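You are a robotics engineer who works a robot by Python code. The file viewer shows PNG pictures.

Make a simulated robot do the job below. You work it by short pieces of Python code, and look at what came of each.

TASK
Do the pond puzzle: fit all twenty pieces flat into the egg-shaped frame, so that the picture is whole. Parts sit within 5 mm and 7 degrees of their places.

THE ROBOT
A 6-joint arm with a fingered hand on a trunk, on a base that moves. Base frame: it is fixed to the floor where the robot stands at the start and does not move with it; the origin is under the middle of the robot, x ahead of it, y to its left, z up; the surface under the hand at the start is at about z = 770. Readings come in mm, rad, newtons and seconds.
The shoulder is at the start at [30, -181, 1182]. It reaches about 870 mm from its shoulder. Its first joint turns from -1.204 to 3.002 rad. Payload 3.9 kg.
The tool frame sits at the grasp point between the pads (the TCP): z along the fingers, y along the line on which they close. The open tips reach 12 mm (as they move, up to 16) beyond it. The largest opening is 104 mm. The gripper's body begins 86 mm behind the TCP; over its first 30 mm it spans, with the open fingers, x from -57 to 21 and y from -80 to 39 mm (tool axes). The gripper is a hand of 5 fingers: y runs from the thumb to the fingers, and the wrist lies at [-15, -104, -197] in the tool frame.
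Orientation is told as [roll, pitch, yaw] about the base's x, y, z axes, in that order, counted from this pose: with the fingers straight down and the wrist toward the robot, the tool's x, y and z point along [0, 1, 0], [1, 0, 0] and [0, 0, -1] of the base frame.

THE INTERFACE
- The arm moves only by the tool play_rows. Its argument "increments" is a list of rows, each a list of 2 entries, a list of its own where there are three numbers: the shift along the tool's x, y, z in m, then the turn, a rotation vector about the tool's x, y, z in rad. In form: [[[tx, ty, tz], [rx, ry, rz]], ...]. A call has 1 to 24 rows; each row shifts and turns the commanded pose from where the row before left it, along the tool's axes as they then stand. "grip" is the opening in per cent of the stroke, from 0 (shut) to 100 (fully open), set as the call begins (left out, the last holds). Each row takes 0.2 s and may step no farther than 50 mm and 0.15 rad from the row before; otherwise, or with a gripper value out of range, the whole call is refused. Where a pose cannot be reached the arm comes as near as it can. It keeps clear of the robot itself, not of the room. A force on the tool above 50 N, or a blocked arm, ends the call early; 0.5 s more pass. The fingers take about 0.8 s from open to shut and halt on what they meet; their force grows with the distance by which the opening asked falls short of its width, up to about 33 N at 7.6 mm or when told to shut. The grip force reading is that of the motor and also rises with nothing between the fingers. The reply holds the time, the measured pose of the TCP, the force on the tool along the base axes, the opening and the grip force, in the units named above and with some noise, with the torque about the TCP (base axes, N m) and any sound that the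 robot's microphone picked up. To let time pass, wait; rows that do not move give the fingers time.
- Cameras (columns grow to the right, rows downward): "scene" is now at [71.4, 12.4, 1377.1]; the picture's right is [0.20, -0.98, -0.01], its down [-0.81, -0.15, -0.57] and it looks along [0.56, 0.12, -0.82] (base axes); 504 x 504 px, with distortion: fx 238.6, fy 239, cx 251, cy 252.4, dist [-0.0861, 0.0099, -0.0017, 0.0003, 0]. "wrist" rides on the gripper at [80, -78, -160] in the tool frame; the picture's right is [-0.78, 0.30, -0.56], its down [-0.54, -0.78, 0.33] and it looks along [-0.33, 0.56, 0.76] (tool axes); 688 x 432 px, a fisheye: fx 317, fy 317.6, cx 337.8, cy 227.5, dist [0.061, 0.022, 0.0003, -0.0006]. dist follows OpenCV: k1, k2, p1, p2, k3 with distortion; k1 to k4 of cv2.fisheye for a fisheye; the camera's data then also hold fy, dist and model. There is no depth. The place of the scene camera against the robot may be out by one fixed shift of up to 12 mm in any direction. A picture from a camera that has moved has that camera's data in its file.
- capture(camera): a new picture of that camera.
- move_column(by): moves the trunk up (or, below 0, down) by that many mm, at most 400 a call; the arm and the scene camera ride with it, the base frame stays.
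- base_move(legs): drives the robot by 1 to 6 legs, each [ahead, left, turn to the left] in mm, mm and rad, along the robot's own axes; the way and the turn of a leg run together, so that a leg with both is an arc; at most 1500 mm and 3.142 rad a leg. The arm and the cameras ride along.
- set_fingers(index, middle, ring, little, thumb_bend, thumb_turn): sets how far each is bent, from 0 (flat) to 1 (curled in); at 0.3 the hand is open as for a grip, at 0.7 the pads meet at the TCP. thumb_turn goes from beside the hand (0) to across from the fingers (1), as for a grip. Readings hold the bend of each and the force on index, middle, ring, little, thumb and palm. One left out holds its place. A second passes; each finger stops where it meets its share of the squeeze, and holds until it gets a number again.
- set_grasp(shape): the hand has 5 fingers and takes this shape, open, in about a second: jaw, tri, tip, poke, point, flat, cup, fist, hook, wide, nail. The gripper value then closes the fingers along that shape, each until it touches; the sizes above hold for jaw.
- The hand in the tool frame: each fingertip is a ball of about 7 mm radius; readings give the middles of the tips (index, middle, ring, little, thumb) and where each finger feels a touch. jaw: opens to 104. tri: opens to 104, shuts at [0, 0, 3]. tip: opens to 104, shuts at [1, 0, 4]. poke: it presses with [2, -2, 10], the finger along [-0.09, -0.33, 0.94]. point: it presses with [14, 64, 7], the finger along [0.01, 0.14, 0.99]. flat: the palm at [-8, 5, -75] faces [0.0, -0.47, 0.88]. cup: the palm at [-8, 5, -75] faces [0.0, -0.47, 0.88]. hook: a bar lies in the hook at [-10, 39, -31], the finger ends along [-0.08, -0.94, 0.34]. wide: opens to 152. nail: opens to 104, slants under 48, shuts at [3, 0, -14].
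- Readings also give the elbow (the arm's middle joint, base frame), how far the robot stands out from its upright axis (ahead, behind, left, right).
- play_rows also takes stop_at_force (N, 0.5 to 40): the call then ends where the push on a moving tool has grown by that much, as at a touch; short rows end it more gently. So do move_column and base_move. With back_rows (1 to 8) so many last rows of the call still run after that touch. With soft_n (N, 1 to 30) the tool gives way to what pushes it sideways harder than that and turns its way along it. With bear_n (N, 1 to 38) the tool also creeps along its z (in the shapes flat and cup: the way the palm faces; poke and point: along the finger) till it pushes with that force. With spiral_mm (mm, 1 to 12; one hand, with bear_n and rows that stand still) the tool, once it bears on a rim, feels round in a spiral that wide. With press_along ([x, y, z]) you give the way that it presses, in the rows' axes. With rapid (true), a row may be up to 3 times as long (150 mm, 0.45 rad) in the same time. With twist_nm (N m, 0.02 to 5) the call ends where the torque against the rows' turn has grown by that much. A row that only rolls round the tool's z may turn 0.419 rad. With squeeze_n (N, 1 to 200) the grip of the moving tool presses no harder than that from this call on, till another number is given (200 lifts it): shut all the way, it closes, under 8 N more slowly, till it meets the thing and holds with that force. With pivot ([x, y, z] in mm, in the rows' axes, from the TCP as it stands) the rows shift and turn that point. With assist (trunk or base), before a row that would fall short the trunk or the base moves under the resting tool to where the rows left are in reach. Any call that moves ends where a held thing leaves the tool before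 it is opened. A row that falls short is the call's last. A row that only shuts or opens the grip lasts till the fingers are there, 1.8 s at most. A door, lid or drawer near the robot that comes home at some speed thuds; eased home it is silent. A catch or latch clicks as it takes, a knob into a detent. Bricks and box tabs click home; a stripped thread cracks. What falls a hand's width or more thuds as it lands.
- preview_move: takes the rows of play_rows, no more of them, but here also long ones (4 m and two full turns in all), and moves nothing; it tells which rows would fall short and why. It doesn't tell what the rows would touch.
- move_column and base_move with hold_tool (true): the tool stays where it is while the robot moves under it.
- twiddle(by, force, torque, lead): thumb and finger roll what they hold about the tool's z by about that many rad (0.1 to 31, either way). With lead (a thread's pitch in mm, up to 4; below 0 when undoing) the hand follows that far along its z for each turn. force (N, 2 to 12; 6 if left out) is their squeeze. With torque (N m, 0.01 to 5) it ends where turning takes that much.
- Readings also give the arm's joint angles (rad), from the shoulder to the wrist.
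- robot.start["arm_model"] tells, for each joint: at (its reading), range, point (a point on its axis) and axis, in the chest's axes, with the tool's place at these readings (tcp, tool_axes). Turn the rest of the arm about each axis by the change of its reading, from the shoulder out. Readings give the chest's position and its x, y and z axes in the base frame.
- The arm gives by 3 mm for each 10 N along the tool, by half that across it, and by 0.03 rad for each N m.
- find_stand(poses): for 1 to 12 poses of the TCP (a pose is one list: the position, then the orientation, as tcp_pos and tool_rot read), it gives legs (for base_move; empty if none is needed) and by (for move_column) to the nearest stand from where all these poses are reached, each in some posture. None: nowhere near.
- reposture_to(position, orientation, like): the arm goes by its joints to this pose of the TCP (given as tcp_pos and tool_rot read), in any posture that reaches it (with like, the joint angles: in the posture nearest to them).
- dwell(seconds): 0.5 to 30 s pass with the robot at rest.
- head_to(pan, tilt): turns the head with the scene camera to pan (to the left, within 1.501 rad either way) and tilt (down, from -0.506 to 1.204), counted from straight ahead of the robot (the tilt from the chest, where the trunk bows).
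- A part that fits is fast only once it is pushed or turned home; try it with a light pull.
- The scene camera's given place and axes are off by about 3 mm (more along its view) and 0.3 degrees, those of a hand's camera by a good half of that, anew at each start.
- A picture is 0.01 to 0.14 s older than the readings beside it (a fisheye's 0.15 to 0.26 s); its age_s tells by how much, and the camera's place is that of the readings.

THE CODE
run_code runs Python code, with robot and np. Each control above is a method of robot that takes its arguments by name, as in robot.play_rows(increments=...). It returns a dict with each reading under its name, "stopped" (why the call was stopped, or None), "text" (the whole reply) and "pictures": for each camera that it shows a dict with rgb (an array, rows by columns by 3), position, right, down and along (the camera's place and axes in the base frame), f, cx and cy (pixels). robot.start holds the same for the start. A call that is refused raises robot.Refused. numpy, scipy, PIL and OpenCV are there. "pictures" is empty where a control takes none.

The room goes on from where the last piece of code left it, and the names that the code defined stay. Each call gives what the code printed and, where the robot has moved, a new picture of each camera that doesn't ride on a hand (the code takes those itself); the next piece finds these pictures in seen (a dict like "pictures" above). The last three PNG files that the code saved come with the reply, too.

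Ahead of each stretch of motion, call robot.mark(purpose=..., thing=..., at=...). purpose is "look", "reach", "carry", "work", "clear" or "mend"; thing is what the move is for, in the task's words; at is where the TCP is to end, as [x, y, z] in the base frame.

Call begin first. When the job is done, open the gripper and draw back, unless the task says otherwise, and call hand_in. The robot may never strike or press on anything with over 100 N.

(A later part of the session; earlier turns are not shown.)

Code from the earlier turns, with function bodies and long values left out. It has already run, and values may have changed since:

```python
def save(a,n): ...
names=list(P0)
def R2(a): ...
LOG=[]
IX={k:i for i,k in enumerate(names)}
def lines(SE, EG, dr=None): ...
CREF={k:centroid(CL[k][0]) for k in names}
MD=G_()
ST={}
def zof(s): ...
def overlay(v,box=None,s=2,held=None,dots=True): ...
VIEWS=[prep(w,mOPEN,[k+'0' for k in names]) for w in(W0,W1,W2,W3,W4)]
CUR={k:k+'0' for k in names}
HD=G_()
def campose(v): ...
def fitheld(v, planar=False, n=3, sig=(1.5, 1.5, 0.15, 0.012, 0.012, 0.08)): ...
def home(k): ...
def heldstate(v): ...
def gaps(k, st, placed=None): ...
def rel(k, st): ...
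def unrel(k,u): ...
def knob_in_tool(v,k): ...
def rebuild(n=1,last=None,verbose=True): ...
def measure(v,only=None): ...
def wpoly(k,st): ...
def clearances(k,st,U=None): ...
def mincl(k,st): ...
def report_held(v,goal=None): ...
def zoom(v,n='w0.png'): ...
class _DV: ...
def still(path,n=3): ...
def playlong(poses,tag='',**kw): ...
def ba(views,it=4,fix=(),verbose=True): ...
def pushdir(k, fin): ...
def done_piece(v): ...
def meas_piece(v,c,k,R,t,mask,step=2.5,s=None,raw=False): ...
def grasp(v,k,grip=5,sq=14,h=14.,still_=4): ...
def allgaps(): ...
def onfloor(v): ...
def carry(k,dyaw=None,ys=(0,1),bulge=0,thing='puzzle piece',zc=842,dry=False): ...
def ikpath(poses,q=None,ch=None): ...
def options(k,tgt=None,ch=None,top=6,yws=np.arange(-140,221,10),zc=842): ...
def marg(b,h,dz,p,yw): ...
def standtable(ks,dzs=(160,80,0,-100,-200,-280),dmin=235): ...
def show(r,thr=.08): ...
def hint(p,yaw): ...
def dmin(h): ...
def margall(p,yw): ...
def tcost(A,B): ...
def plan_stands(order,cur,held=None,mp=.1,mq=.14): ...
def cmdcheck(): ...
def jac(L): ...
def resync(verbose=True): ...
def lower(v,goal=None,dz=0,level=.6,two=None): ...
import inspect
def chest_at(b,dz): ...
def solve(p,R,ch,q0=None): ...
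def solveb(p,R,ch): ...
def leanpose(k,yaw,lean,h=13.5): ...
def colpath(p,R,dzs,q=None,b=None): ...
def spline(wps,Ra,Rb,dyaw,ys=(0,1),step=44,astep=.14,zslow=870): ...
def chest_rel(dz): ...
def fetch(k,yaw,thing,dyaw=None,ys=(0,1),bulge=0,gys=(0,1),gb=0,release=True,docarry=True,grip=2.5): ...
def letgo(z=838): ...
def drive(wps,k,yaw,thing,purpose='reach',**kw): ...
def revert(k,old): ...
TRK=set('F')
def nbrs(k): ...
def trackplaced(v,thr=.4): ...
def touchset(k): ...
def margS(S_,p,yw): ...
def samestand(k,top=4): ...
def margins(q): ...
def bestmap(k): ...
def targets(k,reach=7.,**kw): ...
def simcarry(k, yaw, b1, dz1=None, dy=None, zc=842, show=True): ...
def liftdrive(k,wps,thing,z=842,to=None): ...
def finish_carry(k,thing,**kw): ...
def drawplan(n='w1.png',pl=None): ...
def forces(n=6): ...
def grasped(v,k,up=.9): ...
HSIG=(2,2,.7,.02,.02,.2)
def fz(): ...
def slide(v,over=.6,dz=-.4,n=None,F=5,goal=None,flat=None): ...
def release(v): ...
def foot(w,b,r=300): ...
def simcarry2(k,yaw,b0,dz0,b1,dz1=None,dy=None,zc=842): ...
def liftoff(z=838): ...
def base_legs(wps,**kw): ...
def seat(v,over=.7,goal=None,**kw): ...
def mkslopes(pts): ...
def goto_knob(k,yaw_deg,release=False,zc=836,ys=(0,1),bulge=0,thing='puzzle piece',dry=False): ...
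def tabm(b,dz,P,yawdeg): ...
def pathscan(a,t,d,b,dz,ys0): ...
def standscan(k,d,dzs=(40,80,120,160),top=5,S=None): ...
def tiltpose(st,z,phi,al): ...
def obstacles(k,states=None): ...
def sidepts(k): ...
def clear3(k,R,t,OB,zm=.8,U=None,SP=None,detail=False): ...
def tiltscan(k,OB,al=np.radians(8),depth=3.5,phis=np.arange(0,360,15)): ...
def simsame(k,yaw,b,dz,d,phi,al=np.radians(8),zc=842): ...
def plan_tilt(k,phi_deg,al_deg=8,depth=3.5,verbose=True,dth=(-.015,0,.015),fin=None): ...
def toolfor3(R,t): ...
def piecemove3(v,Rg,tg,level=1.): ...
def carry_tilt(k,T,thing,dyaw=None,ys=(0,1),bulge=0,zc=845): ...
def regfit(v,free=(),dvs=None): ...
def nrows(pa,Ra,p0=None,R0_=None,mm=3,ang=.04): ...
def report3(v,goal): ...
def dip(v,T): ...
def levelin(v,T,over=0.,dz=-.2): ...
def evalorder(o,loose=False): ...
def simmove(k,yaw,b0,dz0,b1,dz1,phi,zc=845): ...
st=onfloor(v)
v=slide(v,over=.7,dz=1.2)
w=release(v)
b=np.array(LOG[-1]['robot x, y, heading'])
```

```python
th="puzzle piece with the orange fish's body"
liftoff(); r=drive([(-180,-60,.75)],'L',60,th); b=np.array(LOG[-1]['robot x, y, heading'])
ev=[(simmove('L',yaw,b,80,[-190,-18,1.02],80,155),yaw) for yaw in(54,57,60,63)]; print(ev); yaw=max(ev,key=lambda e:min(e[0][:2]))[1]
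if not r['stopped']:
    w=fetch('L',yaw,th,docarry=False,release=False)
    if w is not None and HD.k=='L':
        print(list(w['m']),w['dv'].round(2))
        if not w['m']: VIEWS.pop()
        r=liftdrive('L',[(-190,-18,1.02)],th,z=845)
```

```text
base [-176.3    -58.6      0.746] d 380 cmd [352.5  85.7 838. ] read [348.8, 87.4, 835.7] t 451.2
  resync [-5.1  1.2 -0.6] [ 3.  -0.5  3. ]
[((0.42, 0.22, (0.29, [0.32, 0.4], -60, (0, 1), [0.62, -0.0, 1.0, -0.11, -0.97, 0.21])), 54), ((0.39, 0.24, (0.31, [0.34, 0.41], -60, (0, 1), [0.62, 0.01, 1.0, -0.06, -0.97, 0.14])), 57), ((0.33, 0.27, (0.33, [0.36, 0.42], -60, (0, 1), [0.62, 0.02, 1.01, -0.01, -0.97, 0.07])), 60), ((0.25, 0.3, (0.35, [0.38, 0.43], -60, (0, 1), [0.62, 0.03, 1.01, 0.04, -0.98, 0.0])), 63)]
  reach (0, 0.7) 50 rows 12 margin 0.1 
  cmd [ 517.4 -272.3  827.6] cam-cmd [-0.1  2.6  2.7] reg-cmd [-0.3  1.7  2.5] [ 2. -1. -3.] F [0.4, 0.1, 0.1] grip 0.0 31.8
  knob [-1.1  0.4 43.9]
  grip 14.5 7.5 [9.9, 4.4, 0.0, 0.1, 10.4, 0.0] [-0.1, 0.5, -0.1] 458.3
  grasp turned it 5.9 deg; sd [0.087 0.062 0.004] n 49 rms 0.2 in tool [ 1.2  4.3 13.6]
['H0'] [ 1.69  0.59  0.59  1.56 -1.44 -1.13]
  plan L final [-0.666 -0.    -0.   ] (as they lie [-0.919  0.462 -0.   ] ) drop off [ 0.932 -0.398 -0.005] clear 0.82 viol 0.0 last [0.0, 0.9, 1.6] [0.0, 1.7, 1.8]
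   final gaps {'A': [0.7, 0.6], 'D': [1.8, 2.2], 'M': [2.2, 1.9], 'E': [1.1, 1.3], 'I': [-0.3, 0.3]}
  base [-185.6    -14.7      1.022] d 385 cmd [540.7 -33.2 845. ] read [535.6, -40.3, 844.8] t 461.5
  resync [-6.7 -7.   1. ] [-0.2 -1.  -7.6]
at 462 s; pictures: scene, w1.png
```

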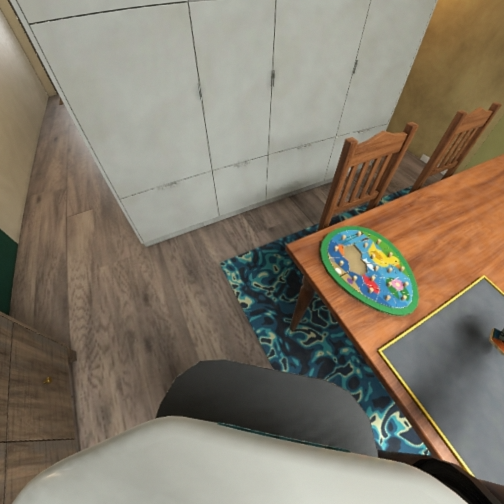

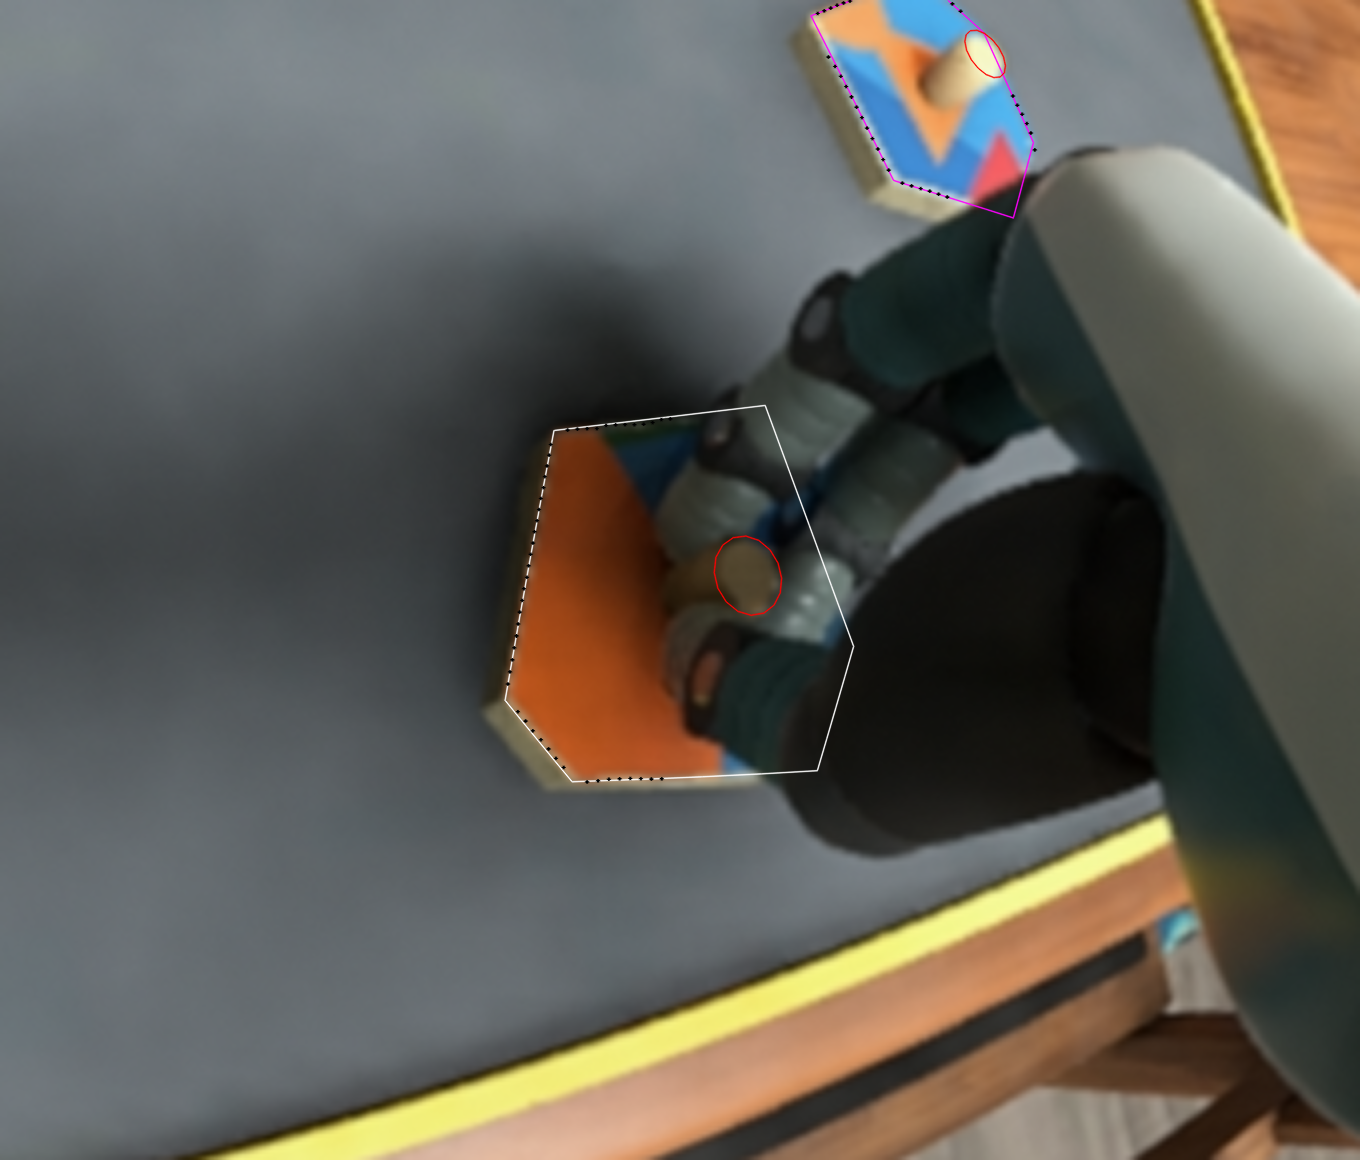

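```python
targets('L'); print({k:(HD.plan[k][0]-rel(k,ST[CUR[k]])).round(3) for k in 'IAEMD'})
def plan_tilt_push(k,phi,pushed,**kw):
    T0=plan_tilt(k,phi,verbose=False,**kw); sv={x:ST[CUR[x]].copy() for x in pushed}
    for x in pushed: ST[CUR[x]]=unrel(x,HD.plan[x][0])
    T=plan_tilt(k,phi,verbose=False,**kw)
    for x in pushed: ST[CUR[x]]=sv[x]
    T.dip=np.r_[T0.dip[:2],T0.dip[2]]; T.c1=T0.c1; T.z=T0.z
    print('  tilt',phi,'h %.1f'%(T.z-MD.zp),'dip',(T.dip-home(k)).round(2),'c1 %.1f'%T.c1,'flat',(T.flat-home(k)).round(3),'front %.1f rear %.1f (unpushed %.1f)'%(T.cf,T.c3,T0.c3),'gaps now',gaps(k,T.flat)); return T
for ph in range(105,200,15): plan_tilt_push('L',ph,'I')
```

```text
plan L final [-0.666 -0.    -0.   ] (as they lie [-0.919  0.462 -0.   ] ) drop off [ 0.932 -0.398 -0.005] clear 0.82 viol 0.0 last [0.0, 0.9, 1.6] [0.0, 1.7, 1.8]
   final gaps {'A': [0.7, 0.6], 'D': [1.8, 2.2], 'M': [2.2, 1.9], 'E': [1.1, 1.3], 'I': [-0.3, 0.3]}
{'I': array([ 0.176, -1.192,  0.008]), 'A': array([ 1.541, -0.453, -0.006]), 'E': array([0.492, 0.   , 0.004]), 'M': array([ 0.298,  0.064, -0.008]), 'D': array([0.485, 0.402, 0.017])}
  tilt 105 h 11.2 dip [ 0.  -1.5  0. ] c1 1.6 flat [0.5   1.    0.015] front 0.4 rear 1.3 (unpushed 0.9) gaps now {'A': [1.3, 1.4], 'D': [1.3, 2.1], 'M': [1.3, 1.7], 'E': [0.4, 1.2], 'I': [-0.2, 1.0]}
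  tilt 120 h 11.3 dip [0.25 0.75 0.  ] c1 0.9 flat [0.5 0.5 0. ] front 1.3 rear 1.1 (unpushed 1.0) gaps now {'A': [1.2, 1.1], 'D': [1.2, 1.6], 'M': [1.6, 1.3], 'E': [1.2, 1.4], 'I': [0.3, 0.9]}
  tilt 135 h 11.1 dip [1.25 0.25 0.  ] c1 2.1 flat [0.5 0.5 0. ] front 1.2 rear 1.1 (unpushed 1.1) gaps now {'A': [1.2, 1.1], 'D': [1.2, 1.6], 'M': [1.6, 1.3], 'E': [1.2, 1.4], 'I': [0.3, 0.9]}
  tilt 150 h 10.5 dip [ 3.25 -1.25 -0.01] c1 3.4 flat [-0.25   0.25  -0.015] front 0.3 rear 1.6 (unpushed 1.7) gaps now {'A': [0.5, 0.2], 'D': [1.9, 1.9], 'M': [2.7, 1.6], 'E': [1.9, 1.5], 'I': [0.1, -0.0]}
  tilt 165 h 11.1 dip [ 3.   -1.5  -0.01] c1 3.4 flat [-0.25   0.    -0.015] front 0.1 rear 1.7 (unpushed 1.7) gaps now {'A': [0.4, 0.1], 'D': [1.7, 1.7], 'M': [2.7, 1.7], 'E': [2.2, 1.7], 'I': [0.2, 0.1]}
  tilt 180 h 11.5 dip [ 2.75 -1.75 -0.01] c1 3.3 flat [ 0.     0.    -0.015] front 0.4 rear 1.4 (unpushed 0.9) gaps now {'A': [0.7, 0.3], 'D': [1.5, 1.5], 'M': [2.4, 1.4], 'E': [2.2, 1.7], 'I': [0.4, 0.3]}
  tilt 195 h 11.6 dip [ 3.25 -2.25 -0.01] c1 3.4 flat [ 0.    -0.25  -0.015] front 0.3 rear 1.3 (unpushed 0.9) gaps now {'A': [0.6, 0.2], 'D': [1.3, 1.4], 'M': [2.5, 1.4], 'E': [2.4, 2.0], 'I': [0.5, 0.4]}
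at 462 s; pictures: none, as the robot has not moved
```

```python
TI=plan_tilt('L',157); TRK.clear(); TRK.update('AID'); v=carry_tilt('L',TI,th)
if v is not None: rebuild(1,2); targets('L'); TI=plan_tilt('L',157); report3(v,TI.dip); zoom(v); print({k:gaps(k,ST[CUR[k]]) for k in 'AIDM'})
```

```text
tilt 157 h 10.7 dip [ 3.   -1.25 -0.01] c1 3.3 flat [-0.25  0.   -0.01] front 0.1 rear 1.7 fin [-0.07  0.66  0.  ]
  carry (0.3, 1) -110 rows 17 margin 0.1 end 0.24 
  BA n 41498 px 0.13 EG [165.35 118.59   0.2 ]; d [0.29]; df [0.82]; zr [787.1]; wr [21.15]; zt [786.5]; zb [780.72]; zp [789.43]; he [-1.4   1.56 -1.15  2.2  -3.69 -0.44]; fr [360.35 327.33  -1.46]
  plan L final [-0.666 -0.    -0.   ] (as they lie [-0.703  0.279 -0.   ] ) drop off [ 0.773 -0.483 -0.01 ] clear 0.81 viol 0.0 last [0.0, 0.9, 1.5] [0.0, 1.7, 1.8]
   final gaps {'A': [0.8, 0.8], 'D': [1.5, 1.9], 'M': [2.2, 1.8], 'E': [1.1, 1.3], 'I': [-0.3, 0.3]}
  tilt 157 h 10.7 dip [ 2.75 -1.25 -0.01] c1 3.3 flat [ 0.    0.25 -0.01] front 0.2 rear 1.4 fin [-0.07  0.66  0.  ]
  cmd [331.1 392.1 819.4] cam-cmd [-1.6 -1.5  1.2] reg-cmd [-2.1 -0.9  1.2] [ 1. -1.  8.] F [-0.5, -0.1, -0.5] grip 9.5 5.8
  inhand [-0.09 -0.1  -1.71] [-0.1 -3.7  0.1] n 44 rms 0.14 | z-seat 17.3 tilt [-7.6  6.7] err [-1.73 -1.53] -0.2 deg clear -1.37
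   deepest 1.7 highest bottom 13.3 in: {} flat: {'A': [0.5, 0.2], 'D': [-1.3, -1.4], 'M': [1.7, 0.5], 'E': [5.0, 4.4], 'I': [2.7, 2.5]} mean F [-0.18, -0.16, -0.29]
{'A': {'O': [4.7, 4.4], 'I': [0.7, 1.3], 'e15': [-0.1, -0.1], 'e16': [0.2, 0.1], 'e17': [0.4, 0.4]}, 'I': {'A': [1.3, 0.7], 'E': [0.5, 0.1], 'e13': [0.7, 0.5], 'e14': [1.1, 0.6], 'e15': [1.2, 0.8]}, 'D': {'G': [2.5, 1.1], 'C': [0.9, 0.6], 'T': [0.5, -0.2], 'M': [3.1, 1.8]}, 'M': {'E': [0.9, 1.0], 'D': [1.8, 3.1], 'P': [-0.2, -0.2], 'S': [-0.5, 0.1]}}
at 466 s; pictures: scene, w0.png
```

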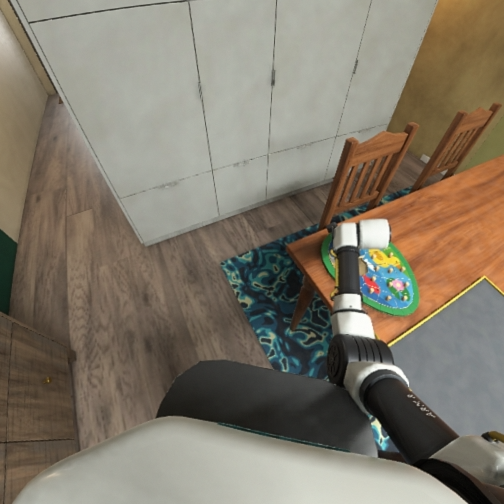

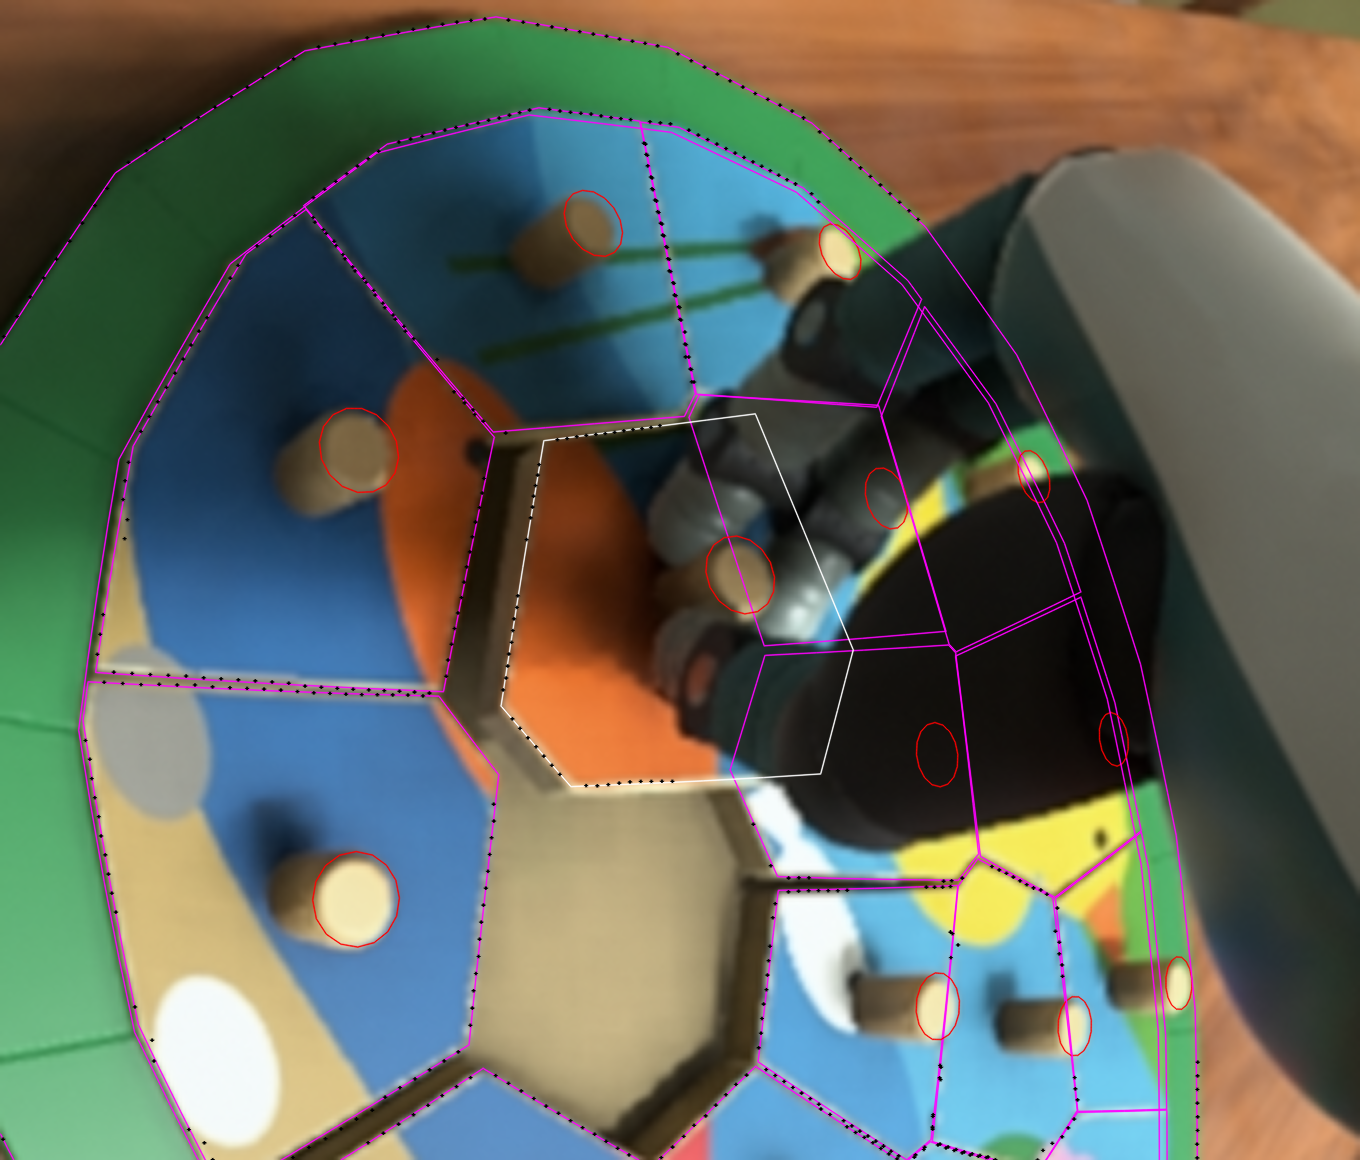

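```python
keep=(HD.R0,HD.t0,HD.R,HD.t)
for sg in((3,3,3,.06,.06,.2),(2,2,1.2,.04,.04,.2),HSIG):
    fitheld(v,sig=sg,n=4); st,z,n=heldstate(v); print(HD.x[:3].round(2),np.degrees(HD.x[3:]).round(1),'sd',HD.sd[:3].round(2),np.degrees(HD.sd[3:]).round(1),'rms %.2f'%HD.rms,'z %.1f'%(z-MD.zp),(st-home('L')).round(2),np.degrees(n).round(1))
save(overlay(v,(255,215,385,345),10),'w0.png')
```

```text
[-0.1   0.76 -3.6 ] [ 0.3 -3.   0.6] sd [0.17 0.49 1.22] [1.6 1.3 0.4] rms 0.09 z 15.5 [ 2.17 -2.65 -0.01] [-8.   5.9]
[-0.22  0.15 -2.19] [ 0.6 -4.2  0.2] sd [0.15 0.38 0.88] [1.3 0.9 0.3] rms 0.10 z 16.9 [ 1.46 -2.73 -0.02] [-8.4  7.1]
[-0.11 -0.09 -1.74] [-0.1 -3.8  0.1] sd [0.12 0.26 0.57] [0.9 0.6 0.3] rms 0.10 z 17.3 [ 1.04 -2.78 -0.02] [-7.7  6.7]
at 466 s; pictures: w0.png
```

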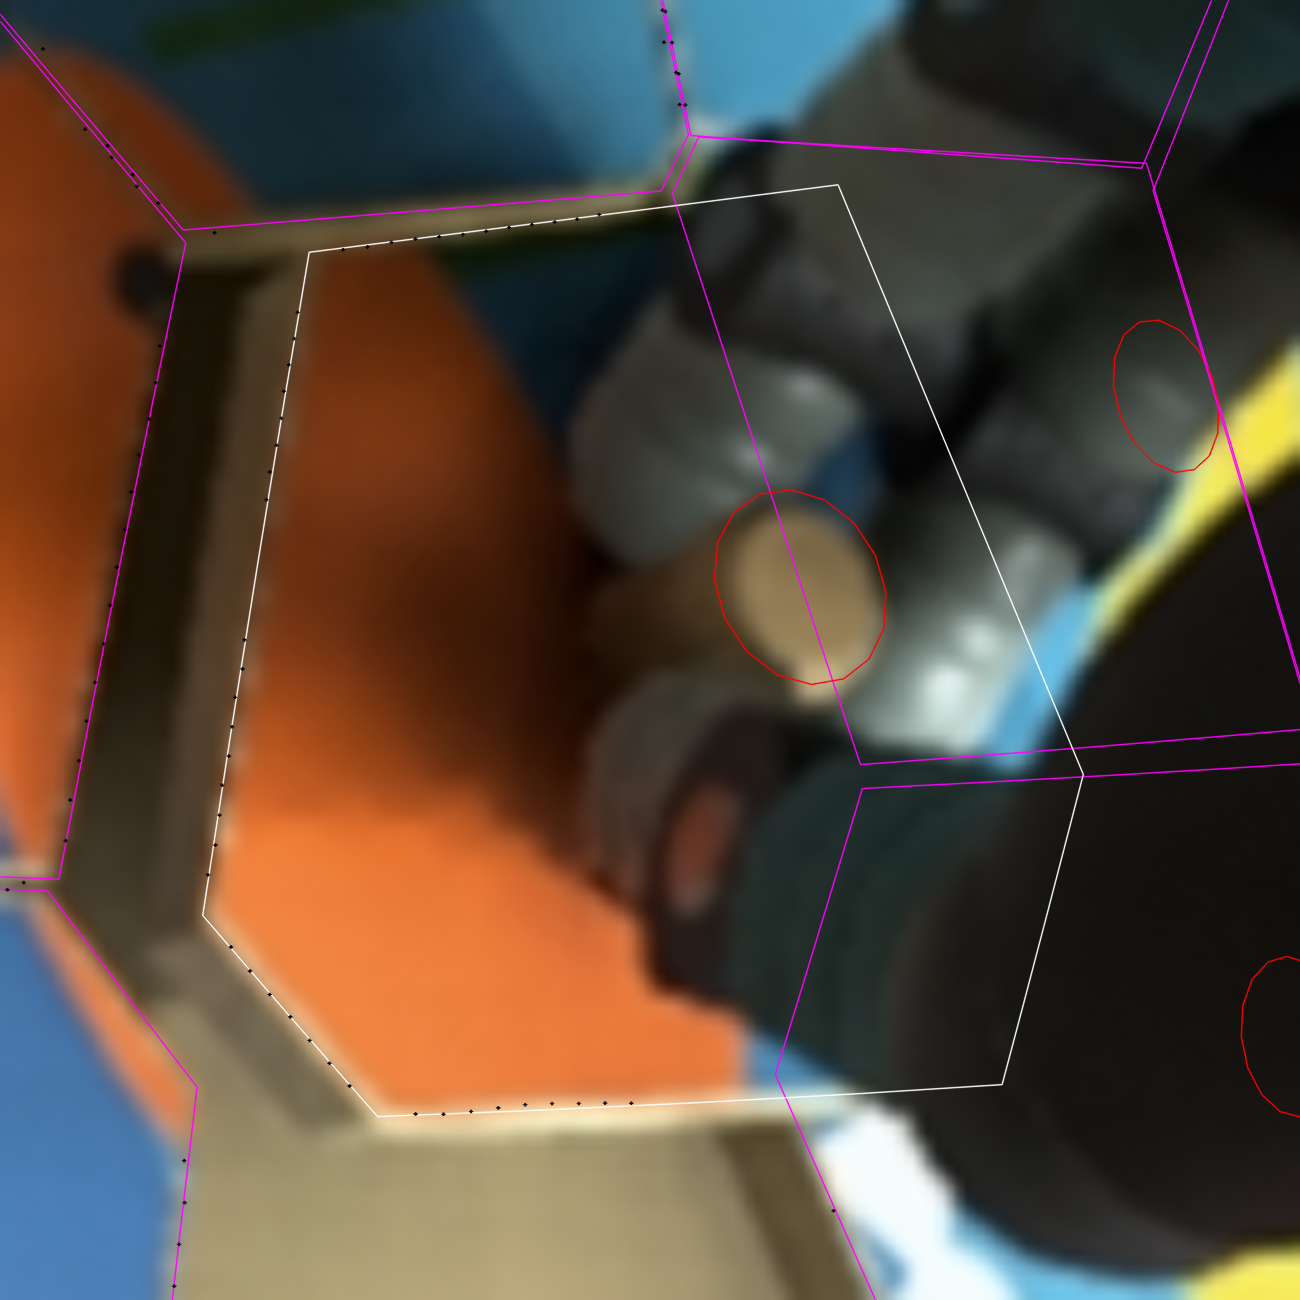

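```python
def edge_res(w,s):
    N,C,en,ec=lines(MD.SE,MD.EG,MD.dr); off=np.r_[np.full(20,MD.d),np.full(24,MD.df)]; r=w['m'][s]; p,Rc=campose(w); d=r['ray']@Rc; st=ST[s]; i=IX[s[0]]
    q=(p[:2]+d[:,:2]*((zof(s)-p[2])/d[:,2])[:,None]-st[:2])@R2(st[2])+CREF[s[0]]; a=(q*N[i,r['li']]).sum(1)-(C[i]-off)[r['li']]
    return {names[j] if j<20 else 'e%d'%(j-20):(round(float(np.median(a[r['li']==j])),2),int((r['li']==j).sum())) for j in np.unique(r['li'])}
for w_ in VIEWS:
    if 'L0' in w_.get('m',{}) and np.linalg.norm(w_['position'][:2]-ST['L0'][:2])<170 and len(w_['m']['L0']['li'])>15: print(w_['position'].round(),edge_res(w_,'L0'))
hov=[x for x in VIEWS if 'L0' in x['states']][-1]; zoom(hov,'w1.png'); print(hov['dv'].round(2))
```

```text
[ 496. -275.  988.] {'A': (-0.05, 5), 'E': (-0.08, 14), 'H': (-0.01, 16), 'I': (-0.02, 16), 'M': (-0.05, 13)}
[ 494. -276.  959.] {'A': (-0.07, 5), 'E': (-0.09, 14), 'H': (0.01, 14), 'I': (0.02, 16), 'M': (0.03, 9)}
[ 511. -220.  991.] {'A': (-0.09, 5), 'D': (-0.04, 7), 'E': (0.07, 11), 'H': (-0.06, 17), 'I': (0.08, 16), 'M': (-0.1, 17)}
[ 513. -218.  961.] {'A': (0.01, 5), 'D': (0.17, 3), 'E': (-0.01, 14), 'H': (-0.05, 17), 'I': (0.06, 16), 'M': (-0.14, 4)}
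[ 527. -318.  987.] {'A': (-0.12, 5), 'D': (-0.04, 8), 'E': (-0.07, 4), 'H': (-0.6, 16), 'I': (-0.04, 16), 'M': (-0.06, 4)}
[ 526. -319.  961.] {'A': (-0.03, 5), 'D': (-0.01, 8), 'E': (-0.08, 2), 'H': (-0.61, 16), 'I': (0.0, 16)}
[ 602. -260.  988.] {'D': (0.05, 5), 'E': (-0.04, 4), 'M': (-0.03, 17)}
[ 597. -269.  959.] {'D': (0.04, 6), 'E': (-0.04, 3), 'M': (-0.02, 17)}
[ 566. -154.  991.] {'D': (-0.1, 8), 'E': (0.08, 8), 'H': (0.19, 7), 'M': (0.07, 16)}
[ 567. -159.  958.] {'D': (-0.09, 8), 'E': (-0.01, 6), 'H': (0.09, 6), 'M': (0.02, 14)}
[ 409. -298.  990.] {'A': (0.09, 5), 'E': (-0.2, 7), 'H': (-0.14, 9), 'I': (-0.01, 16), 'M': (0.0, 13)}
[-0.02  0.5  -0.31  1.99  1.33  0.15]
at 466 s; pictures: w1.png
```

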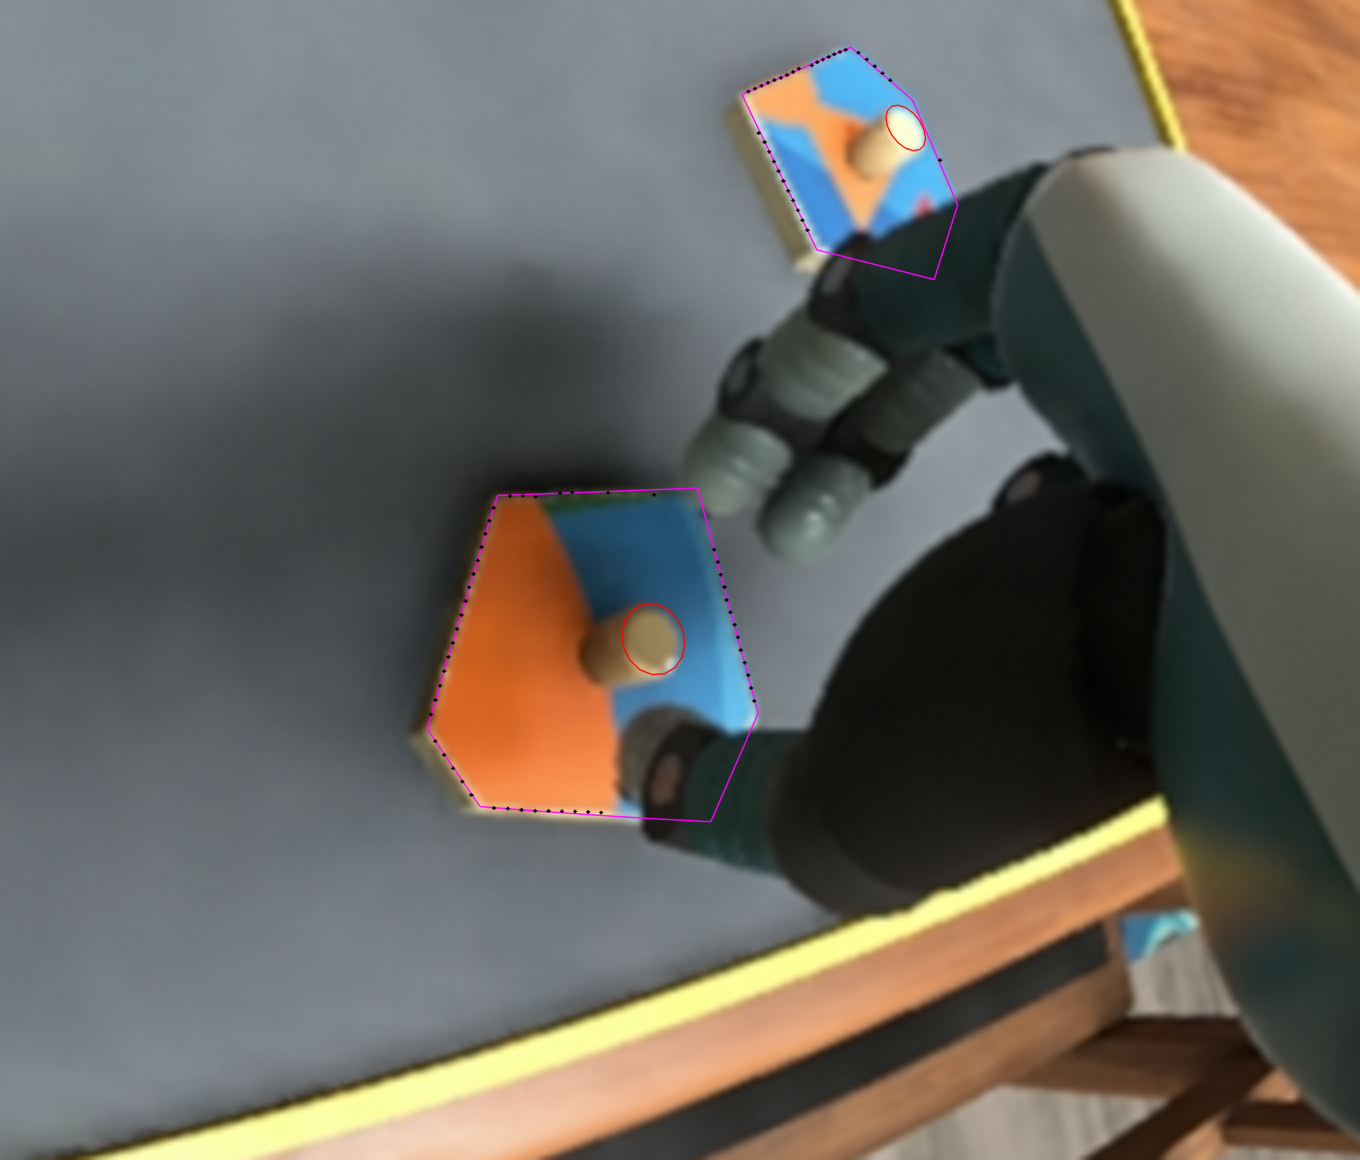

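```python
import inspect
report3(v,TI.dip); zoom(v); allgaps(); print(CUR, TRK)
```

```text
  cmd [331.1 392.1 819.4] cam-cmd [-1.6 -1.5  1.2] reg-cmd [-2.1 -0.9  1.2] [ 1. -1.  8.] F [-0.5, -0.1, -0.5] grip 9.5 5.8
  inhand [-0.11 -0.09 -1.74] [-0.1 -3.7  0.1] n 45 rms 0.11 | z-seat 17.3 tilt [-7.7  6.7] err [-1.71 -1.53] -0.2 deg clear -1.38
   deepest 1.6 highest bottom 13.3 in: {} flat: {'A': [0.5, 0.2], 'D': [-1.3, -1.4], 'M': [1.6, 0.5], 'E': [5.0, 4.4], 'I': [2.7, 2.5]} mean F [-0.18, -0.16, -0.29]
   A1 [-1.236 -0.437 -0.002] {'O': [4.7, 4.4], 'I': [0.7, 1.3], 'e15': [-0.1, -0.1], 'e16': [0.2, 0.1], 'e17': [0.4, 0.4]}
   B3 [1.185 0.469 0.01 ] {'C': [0.5, 0.2], 'G': [0.3, 0.3], 'J': [0.2, 0.1], 'R': [0.5, 0.6], 'N': [0.1, 0.1], 'K': [0.1, 0.4]}
   C3 [1.048 0.043 0.019] {'D': [0.6, 0.9], 'G': [0.1, 0.4], 'B': [0.2, 0.5], 'K': [0.1, 0.4], 'Q': [0.1, 1.0], 'T': [0.3, 0.8]}
   D2 [ 0.318  0.749 -0.015] {'G': [2.5, 1.1], 'C': [0.9, 0.6], 'T': [0.5, -0.2], 'M': [3.1, 1.8]}
   E1 [-1.205  0.756 -0.004] {'I': [0.1, 0.5], 'M': [1.0, 0.9], 'S': [0.2, 0.1], 'e11': [-0.3, -0.5], 'e12': [-0.2, -0.3], 'e13': [0.0, -0.1]}
   F2 [2.13  0.416 0.002] {'R': [0.3, 0.1], 'J': [0.7, 0.1], 'O': [0.1, 0.0], 'e19': [0.4, 0.4], 'e20': [0.1, 0.1]}
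   G1 [1.431 0.165 0.012] {'B': [0.3, 0.3], 'C': [0.4, 0.1], 'D': [1.1, 2.5], 'J': [1.0, 0.9]}
   I2 [-1.111  1.01  -0.013] {'A': [1.3, 0.7], 'E': [0.5, 0.1], 'e13': [0.7, 0.5], 'e14': [1.1, 0.6], 'e15': [1.2, 0.8]}
   J2 [2.016 0.087 0.013] {'B': [0.1, 0.2], 'G': [0.9, 1.0], 'O': [-0.0, 0.2], 'F': [0.1, 0.7]}
   K3 [0.702 0.38  0.001] {'Q': [0.2, 0.2], 'C': [0.4, 0.0], 'B': [0.4, 0.1], 'N': [0.4, 0.1], 'e1': [-0.0, 0.0], 'e2': [0.0, 0.1], 'e3': [0.1, 0.2]}
   M1 [-1.338  1.493  0.008] {'E': [0.9, 1.0], 'D': [1.8, 3.1], 'P': [-0.2, -0.2], 'S': [-0.5, 0.1]}
   N5 [0.674 0.73  0.008] {'K': [0.1, 0.4], 'B': [0.1, 0.1], 'R': [0.2, 0.2], 'e22': [0.5, 0.6], 'e23': [0.1, 0.3], 'e0': [-0.1, 0.1], 'e1': [-0.1, 0.1]}
   O2 [2.671 0.254 0.005] {'F': [0.0, 0.1], 'J': [0.2, -0.0], 'A': [4.4, 4.7], 'e17': [0.8, 0.9], 'e18': [0.4, 0.6], 'e19': [0.2, 0.2]}
   P5 [0.793 0.507 0.008] {'S': [1.7, 2.1], 'M': [-0.2, -0.2], 'T': [0.8, 1.2], 'e6': [0.0, 0.1], 'e7': [0.3, 0.6], 'e8': [0.8, 1.0]}
   Q1 [0.921 0.044 0.001] {'T': [0.3, 0.3], 'C': [1.0, 0.1], 'K': [0.2, 0.2], 'e3': [0.3, 0.3], 'e4': [0.4, 0.5], 'e5': [0.6, 0.6]}
   R4 [1.482 0.72  0.007] {'N': [0.2, 0.2], 'B': [0.6, 0.5], 'F': [0.1, 0.3], 'e20': [0.5, 0.6], 'e21': [0.3, 0.5], 'e22': [0.1, 0.2]}
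   S1 [-0.81   0.297 -0.003] {'E': [0.1, 0.2], 'M': [0.1, -0.5], 'P': [2.1, 1.6], 'e8': [0.3, 0.3], 'e9': [0.1, 0.0], 'e10': [-0.0, -0.1], 'e11': [-0.1, -0.1]}
   T2 [1.18  0.038 0.001] {'P': [1.2, 0.8], 'D': [-0.1, 0.5], 'C': [0.8, 0.3], 'Q': [0.3, 0.3], 'e5': [0.5, 0.5], 'e6': [0.7, 0.8]}
{'A': 'A1', 'B': 'B3', 'C': 'C3', 'D': 'D2', 'E': 'E1', 'F': 'F2', 'G': 'G1', 'H': 'H0', 'I': 'I2', 'J': 'J2', 'K': 'K3', 'L': None, 'M': 'M1', 'N': 'N5', 'O': 'O2', 'P': 'P5', 'Q': 'Q1', 'R': 'R4', 'S': 'S1', 'T': 'T2'} {'D', 'I', 'A'}
at 466 s; pictures: w0.png
```

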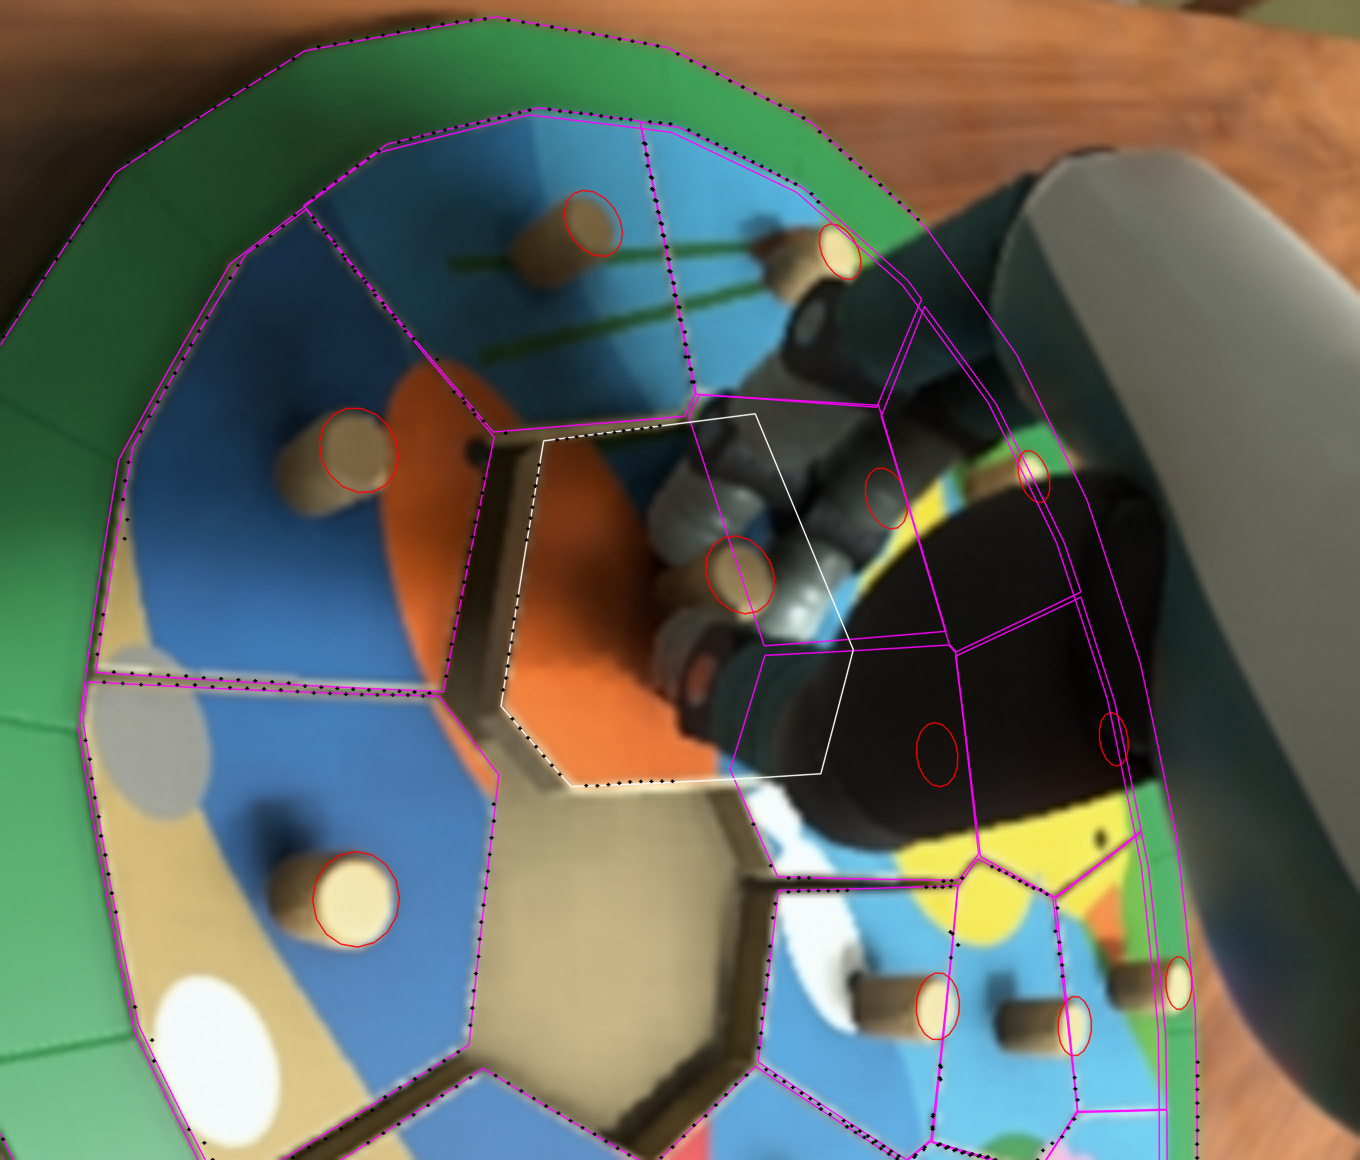

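```python
old=dict(CUR)
_ts=touchset
def touchset(k):
    TRK.clear(); TRK.update(TOUCH[k] if k in TOUCH else nbrs(k)|{k})
TOUCH={'L':set('IAEL')}
v=dip(v,TI); zoom(v); print({k:(old[k],CUR[k]) for k in CUR if old[k]!=CUR[k]})
```

```text
cmd [332.9 393.  812.8] cam-cmd [-1.4 -0.6  1.8] reg-cmd [-0.7 -0.8  1.4] [-3. -2. -0.] F [0.0, -0.5, -0.5] grip 6.2 4.4
  inhand [ 0.3  -1.26 -1.23] [ 0.9 -1.1 -0.8] n 49 rms 0.11 | z-seat 11.2 tilt [-8.1  1.7] err [ 0.37 -0.04] -1.3 deg clear -2.23
   deepest -3.7 highest bottom 6.0 in: {'A': 3.9, 'E': 2.8, 'I': 4.7} flat: {'A': [3.2, 2.6], 'D': [-1.5, -2.1], 'M': [-0.2, -2.2], 'E': [3.9, 2.5], 'I': [4.2, 3.2]} mean F [-0.04, 0.04, -0.47]
{}
at 467 s; pictures: scene, w0.png
```

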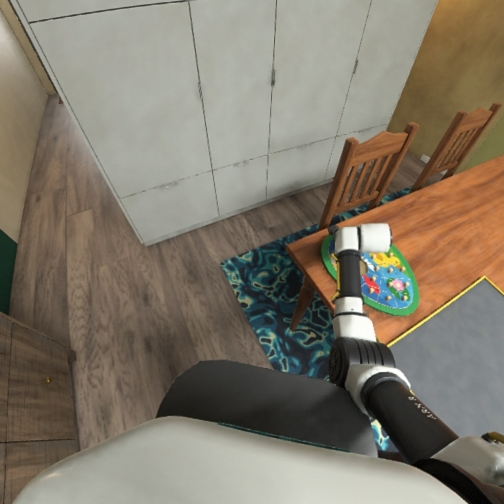

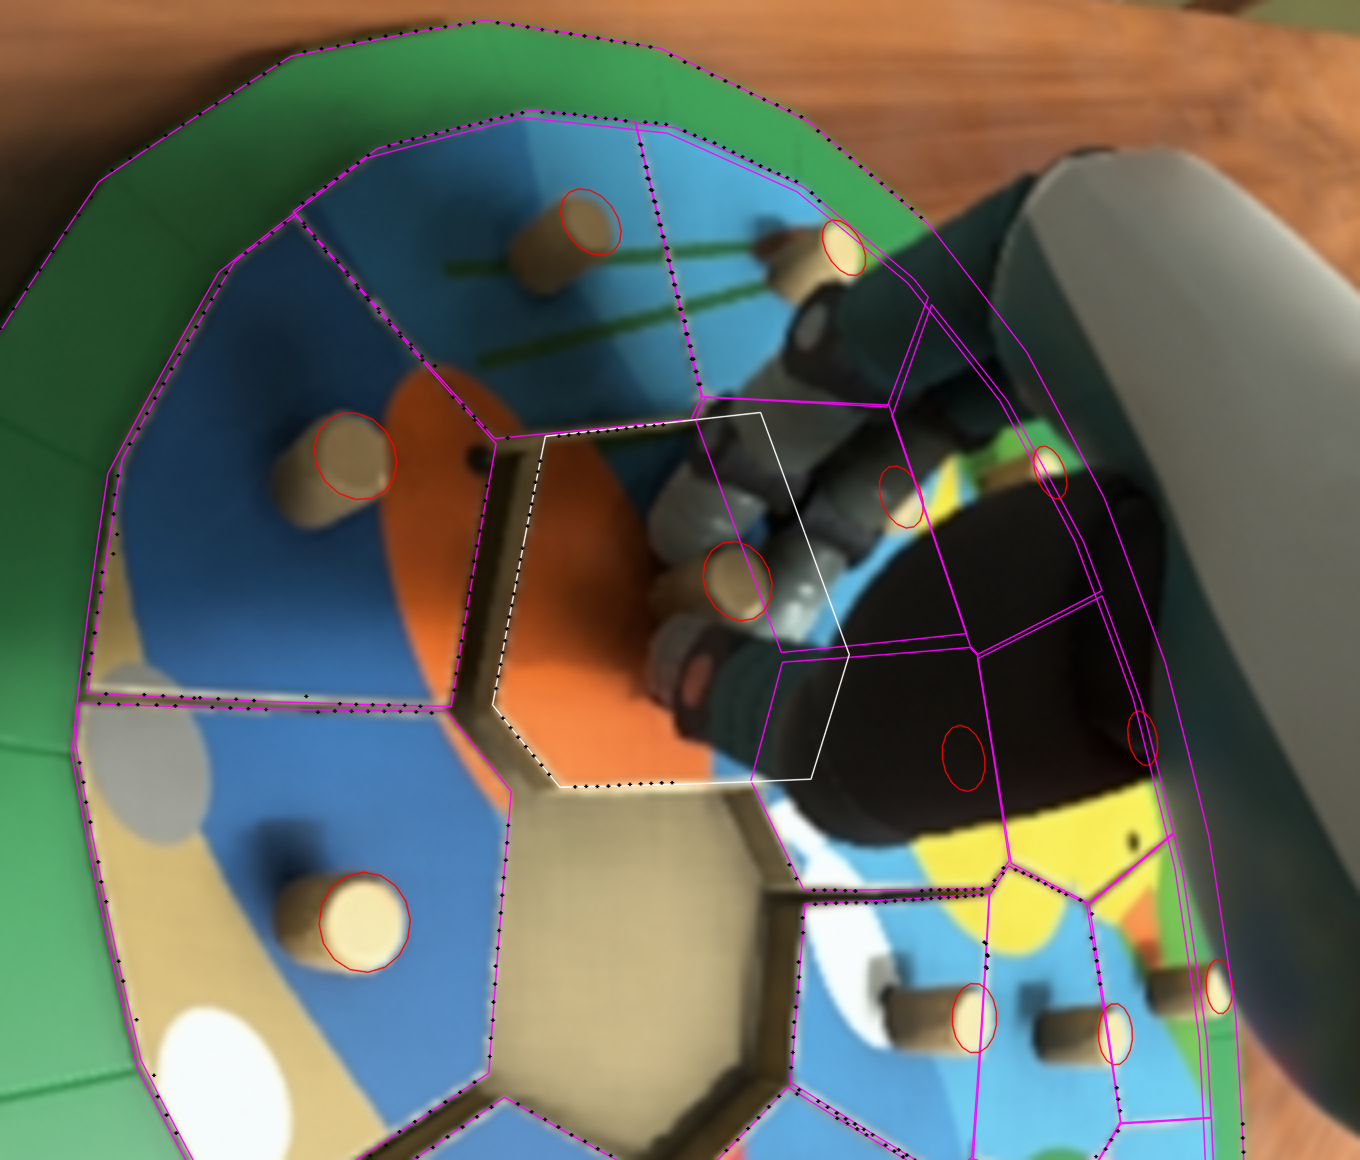

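```python
v=levelin(v,TI,over=1.1); zoom(v); print({k:(old[k],CUR[k]) for k in CUR if old[k]!=CUR[k]})
```

```text
shifted:  I(-0.6,0.4,-0.2)
  cmd [330.8 394.6 801.4] cam-cmd [0.1 0.2 0.8] reg-cmd [-0.4 -0.   0.8] [-0.  2.  2.] F [0.3, 0.3, 2.0] grip 5.4 4.3
  inhand [ 0.35 -0.92 -0.59] [ 0.4 -0.4 -1.1] n 45 rms 0.21 | z-seat -0.2 tilt [ 0.7 -0.8] err [-0.54  1.4 ] -0.2 deg clear -0.25
   deepest -10.8 highest bottom -9.5 in: {'A': 0.6, 'D': 2.8, 'E': -0.1, 'I': -0.4, 'M': 1.7, 'S': 5.2} flat: {'A': [1.0, 0.7], 'D': [2.9, 2.8], 'M': [2.9, 1.7], 'E': [0.6, 0.0], 'I': [-0.1, -0.3]} mean F [0.18, -0.19, 0.61]
{'I': ('I2', 'I3')}
at 471 s; pictures: scene, w0.png
```

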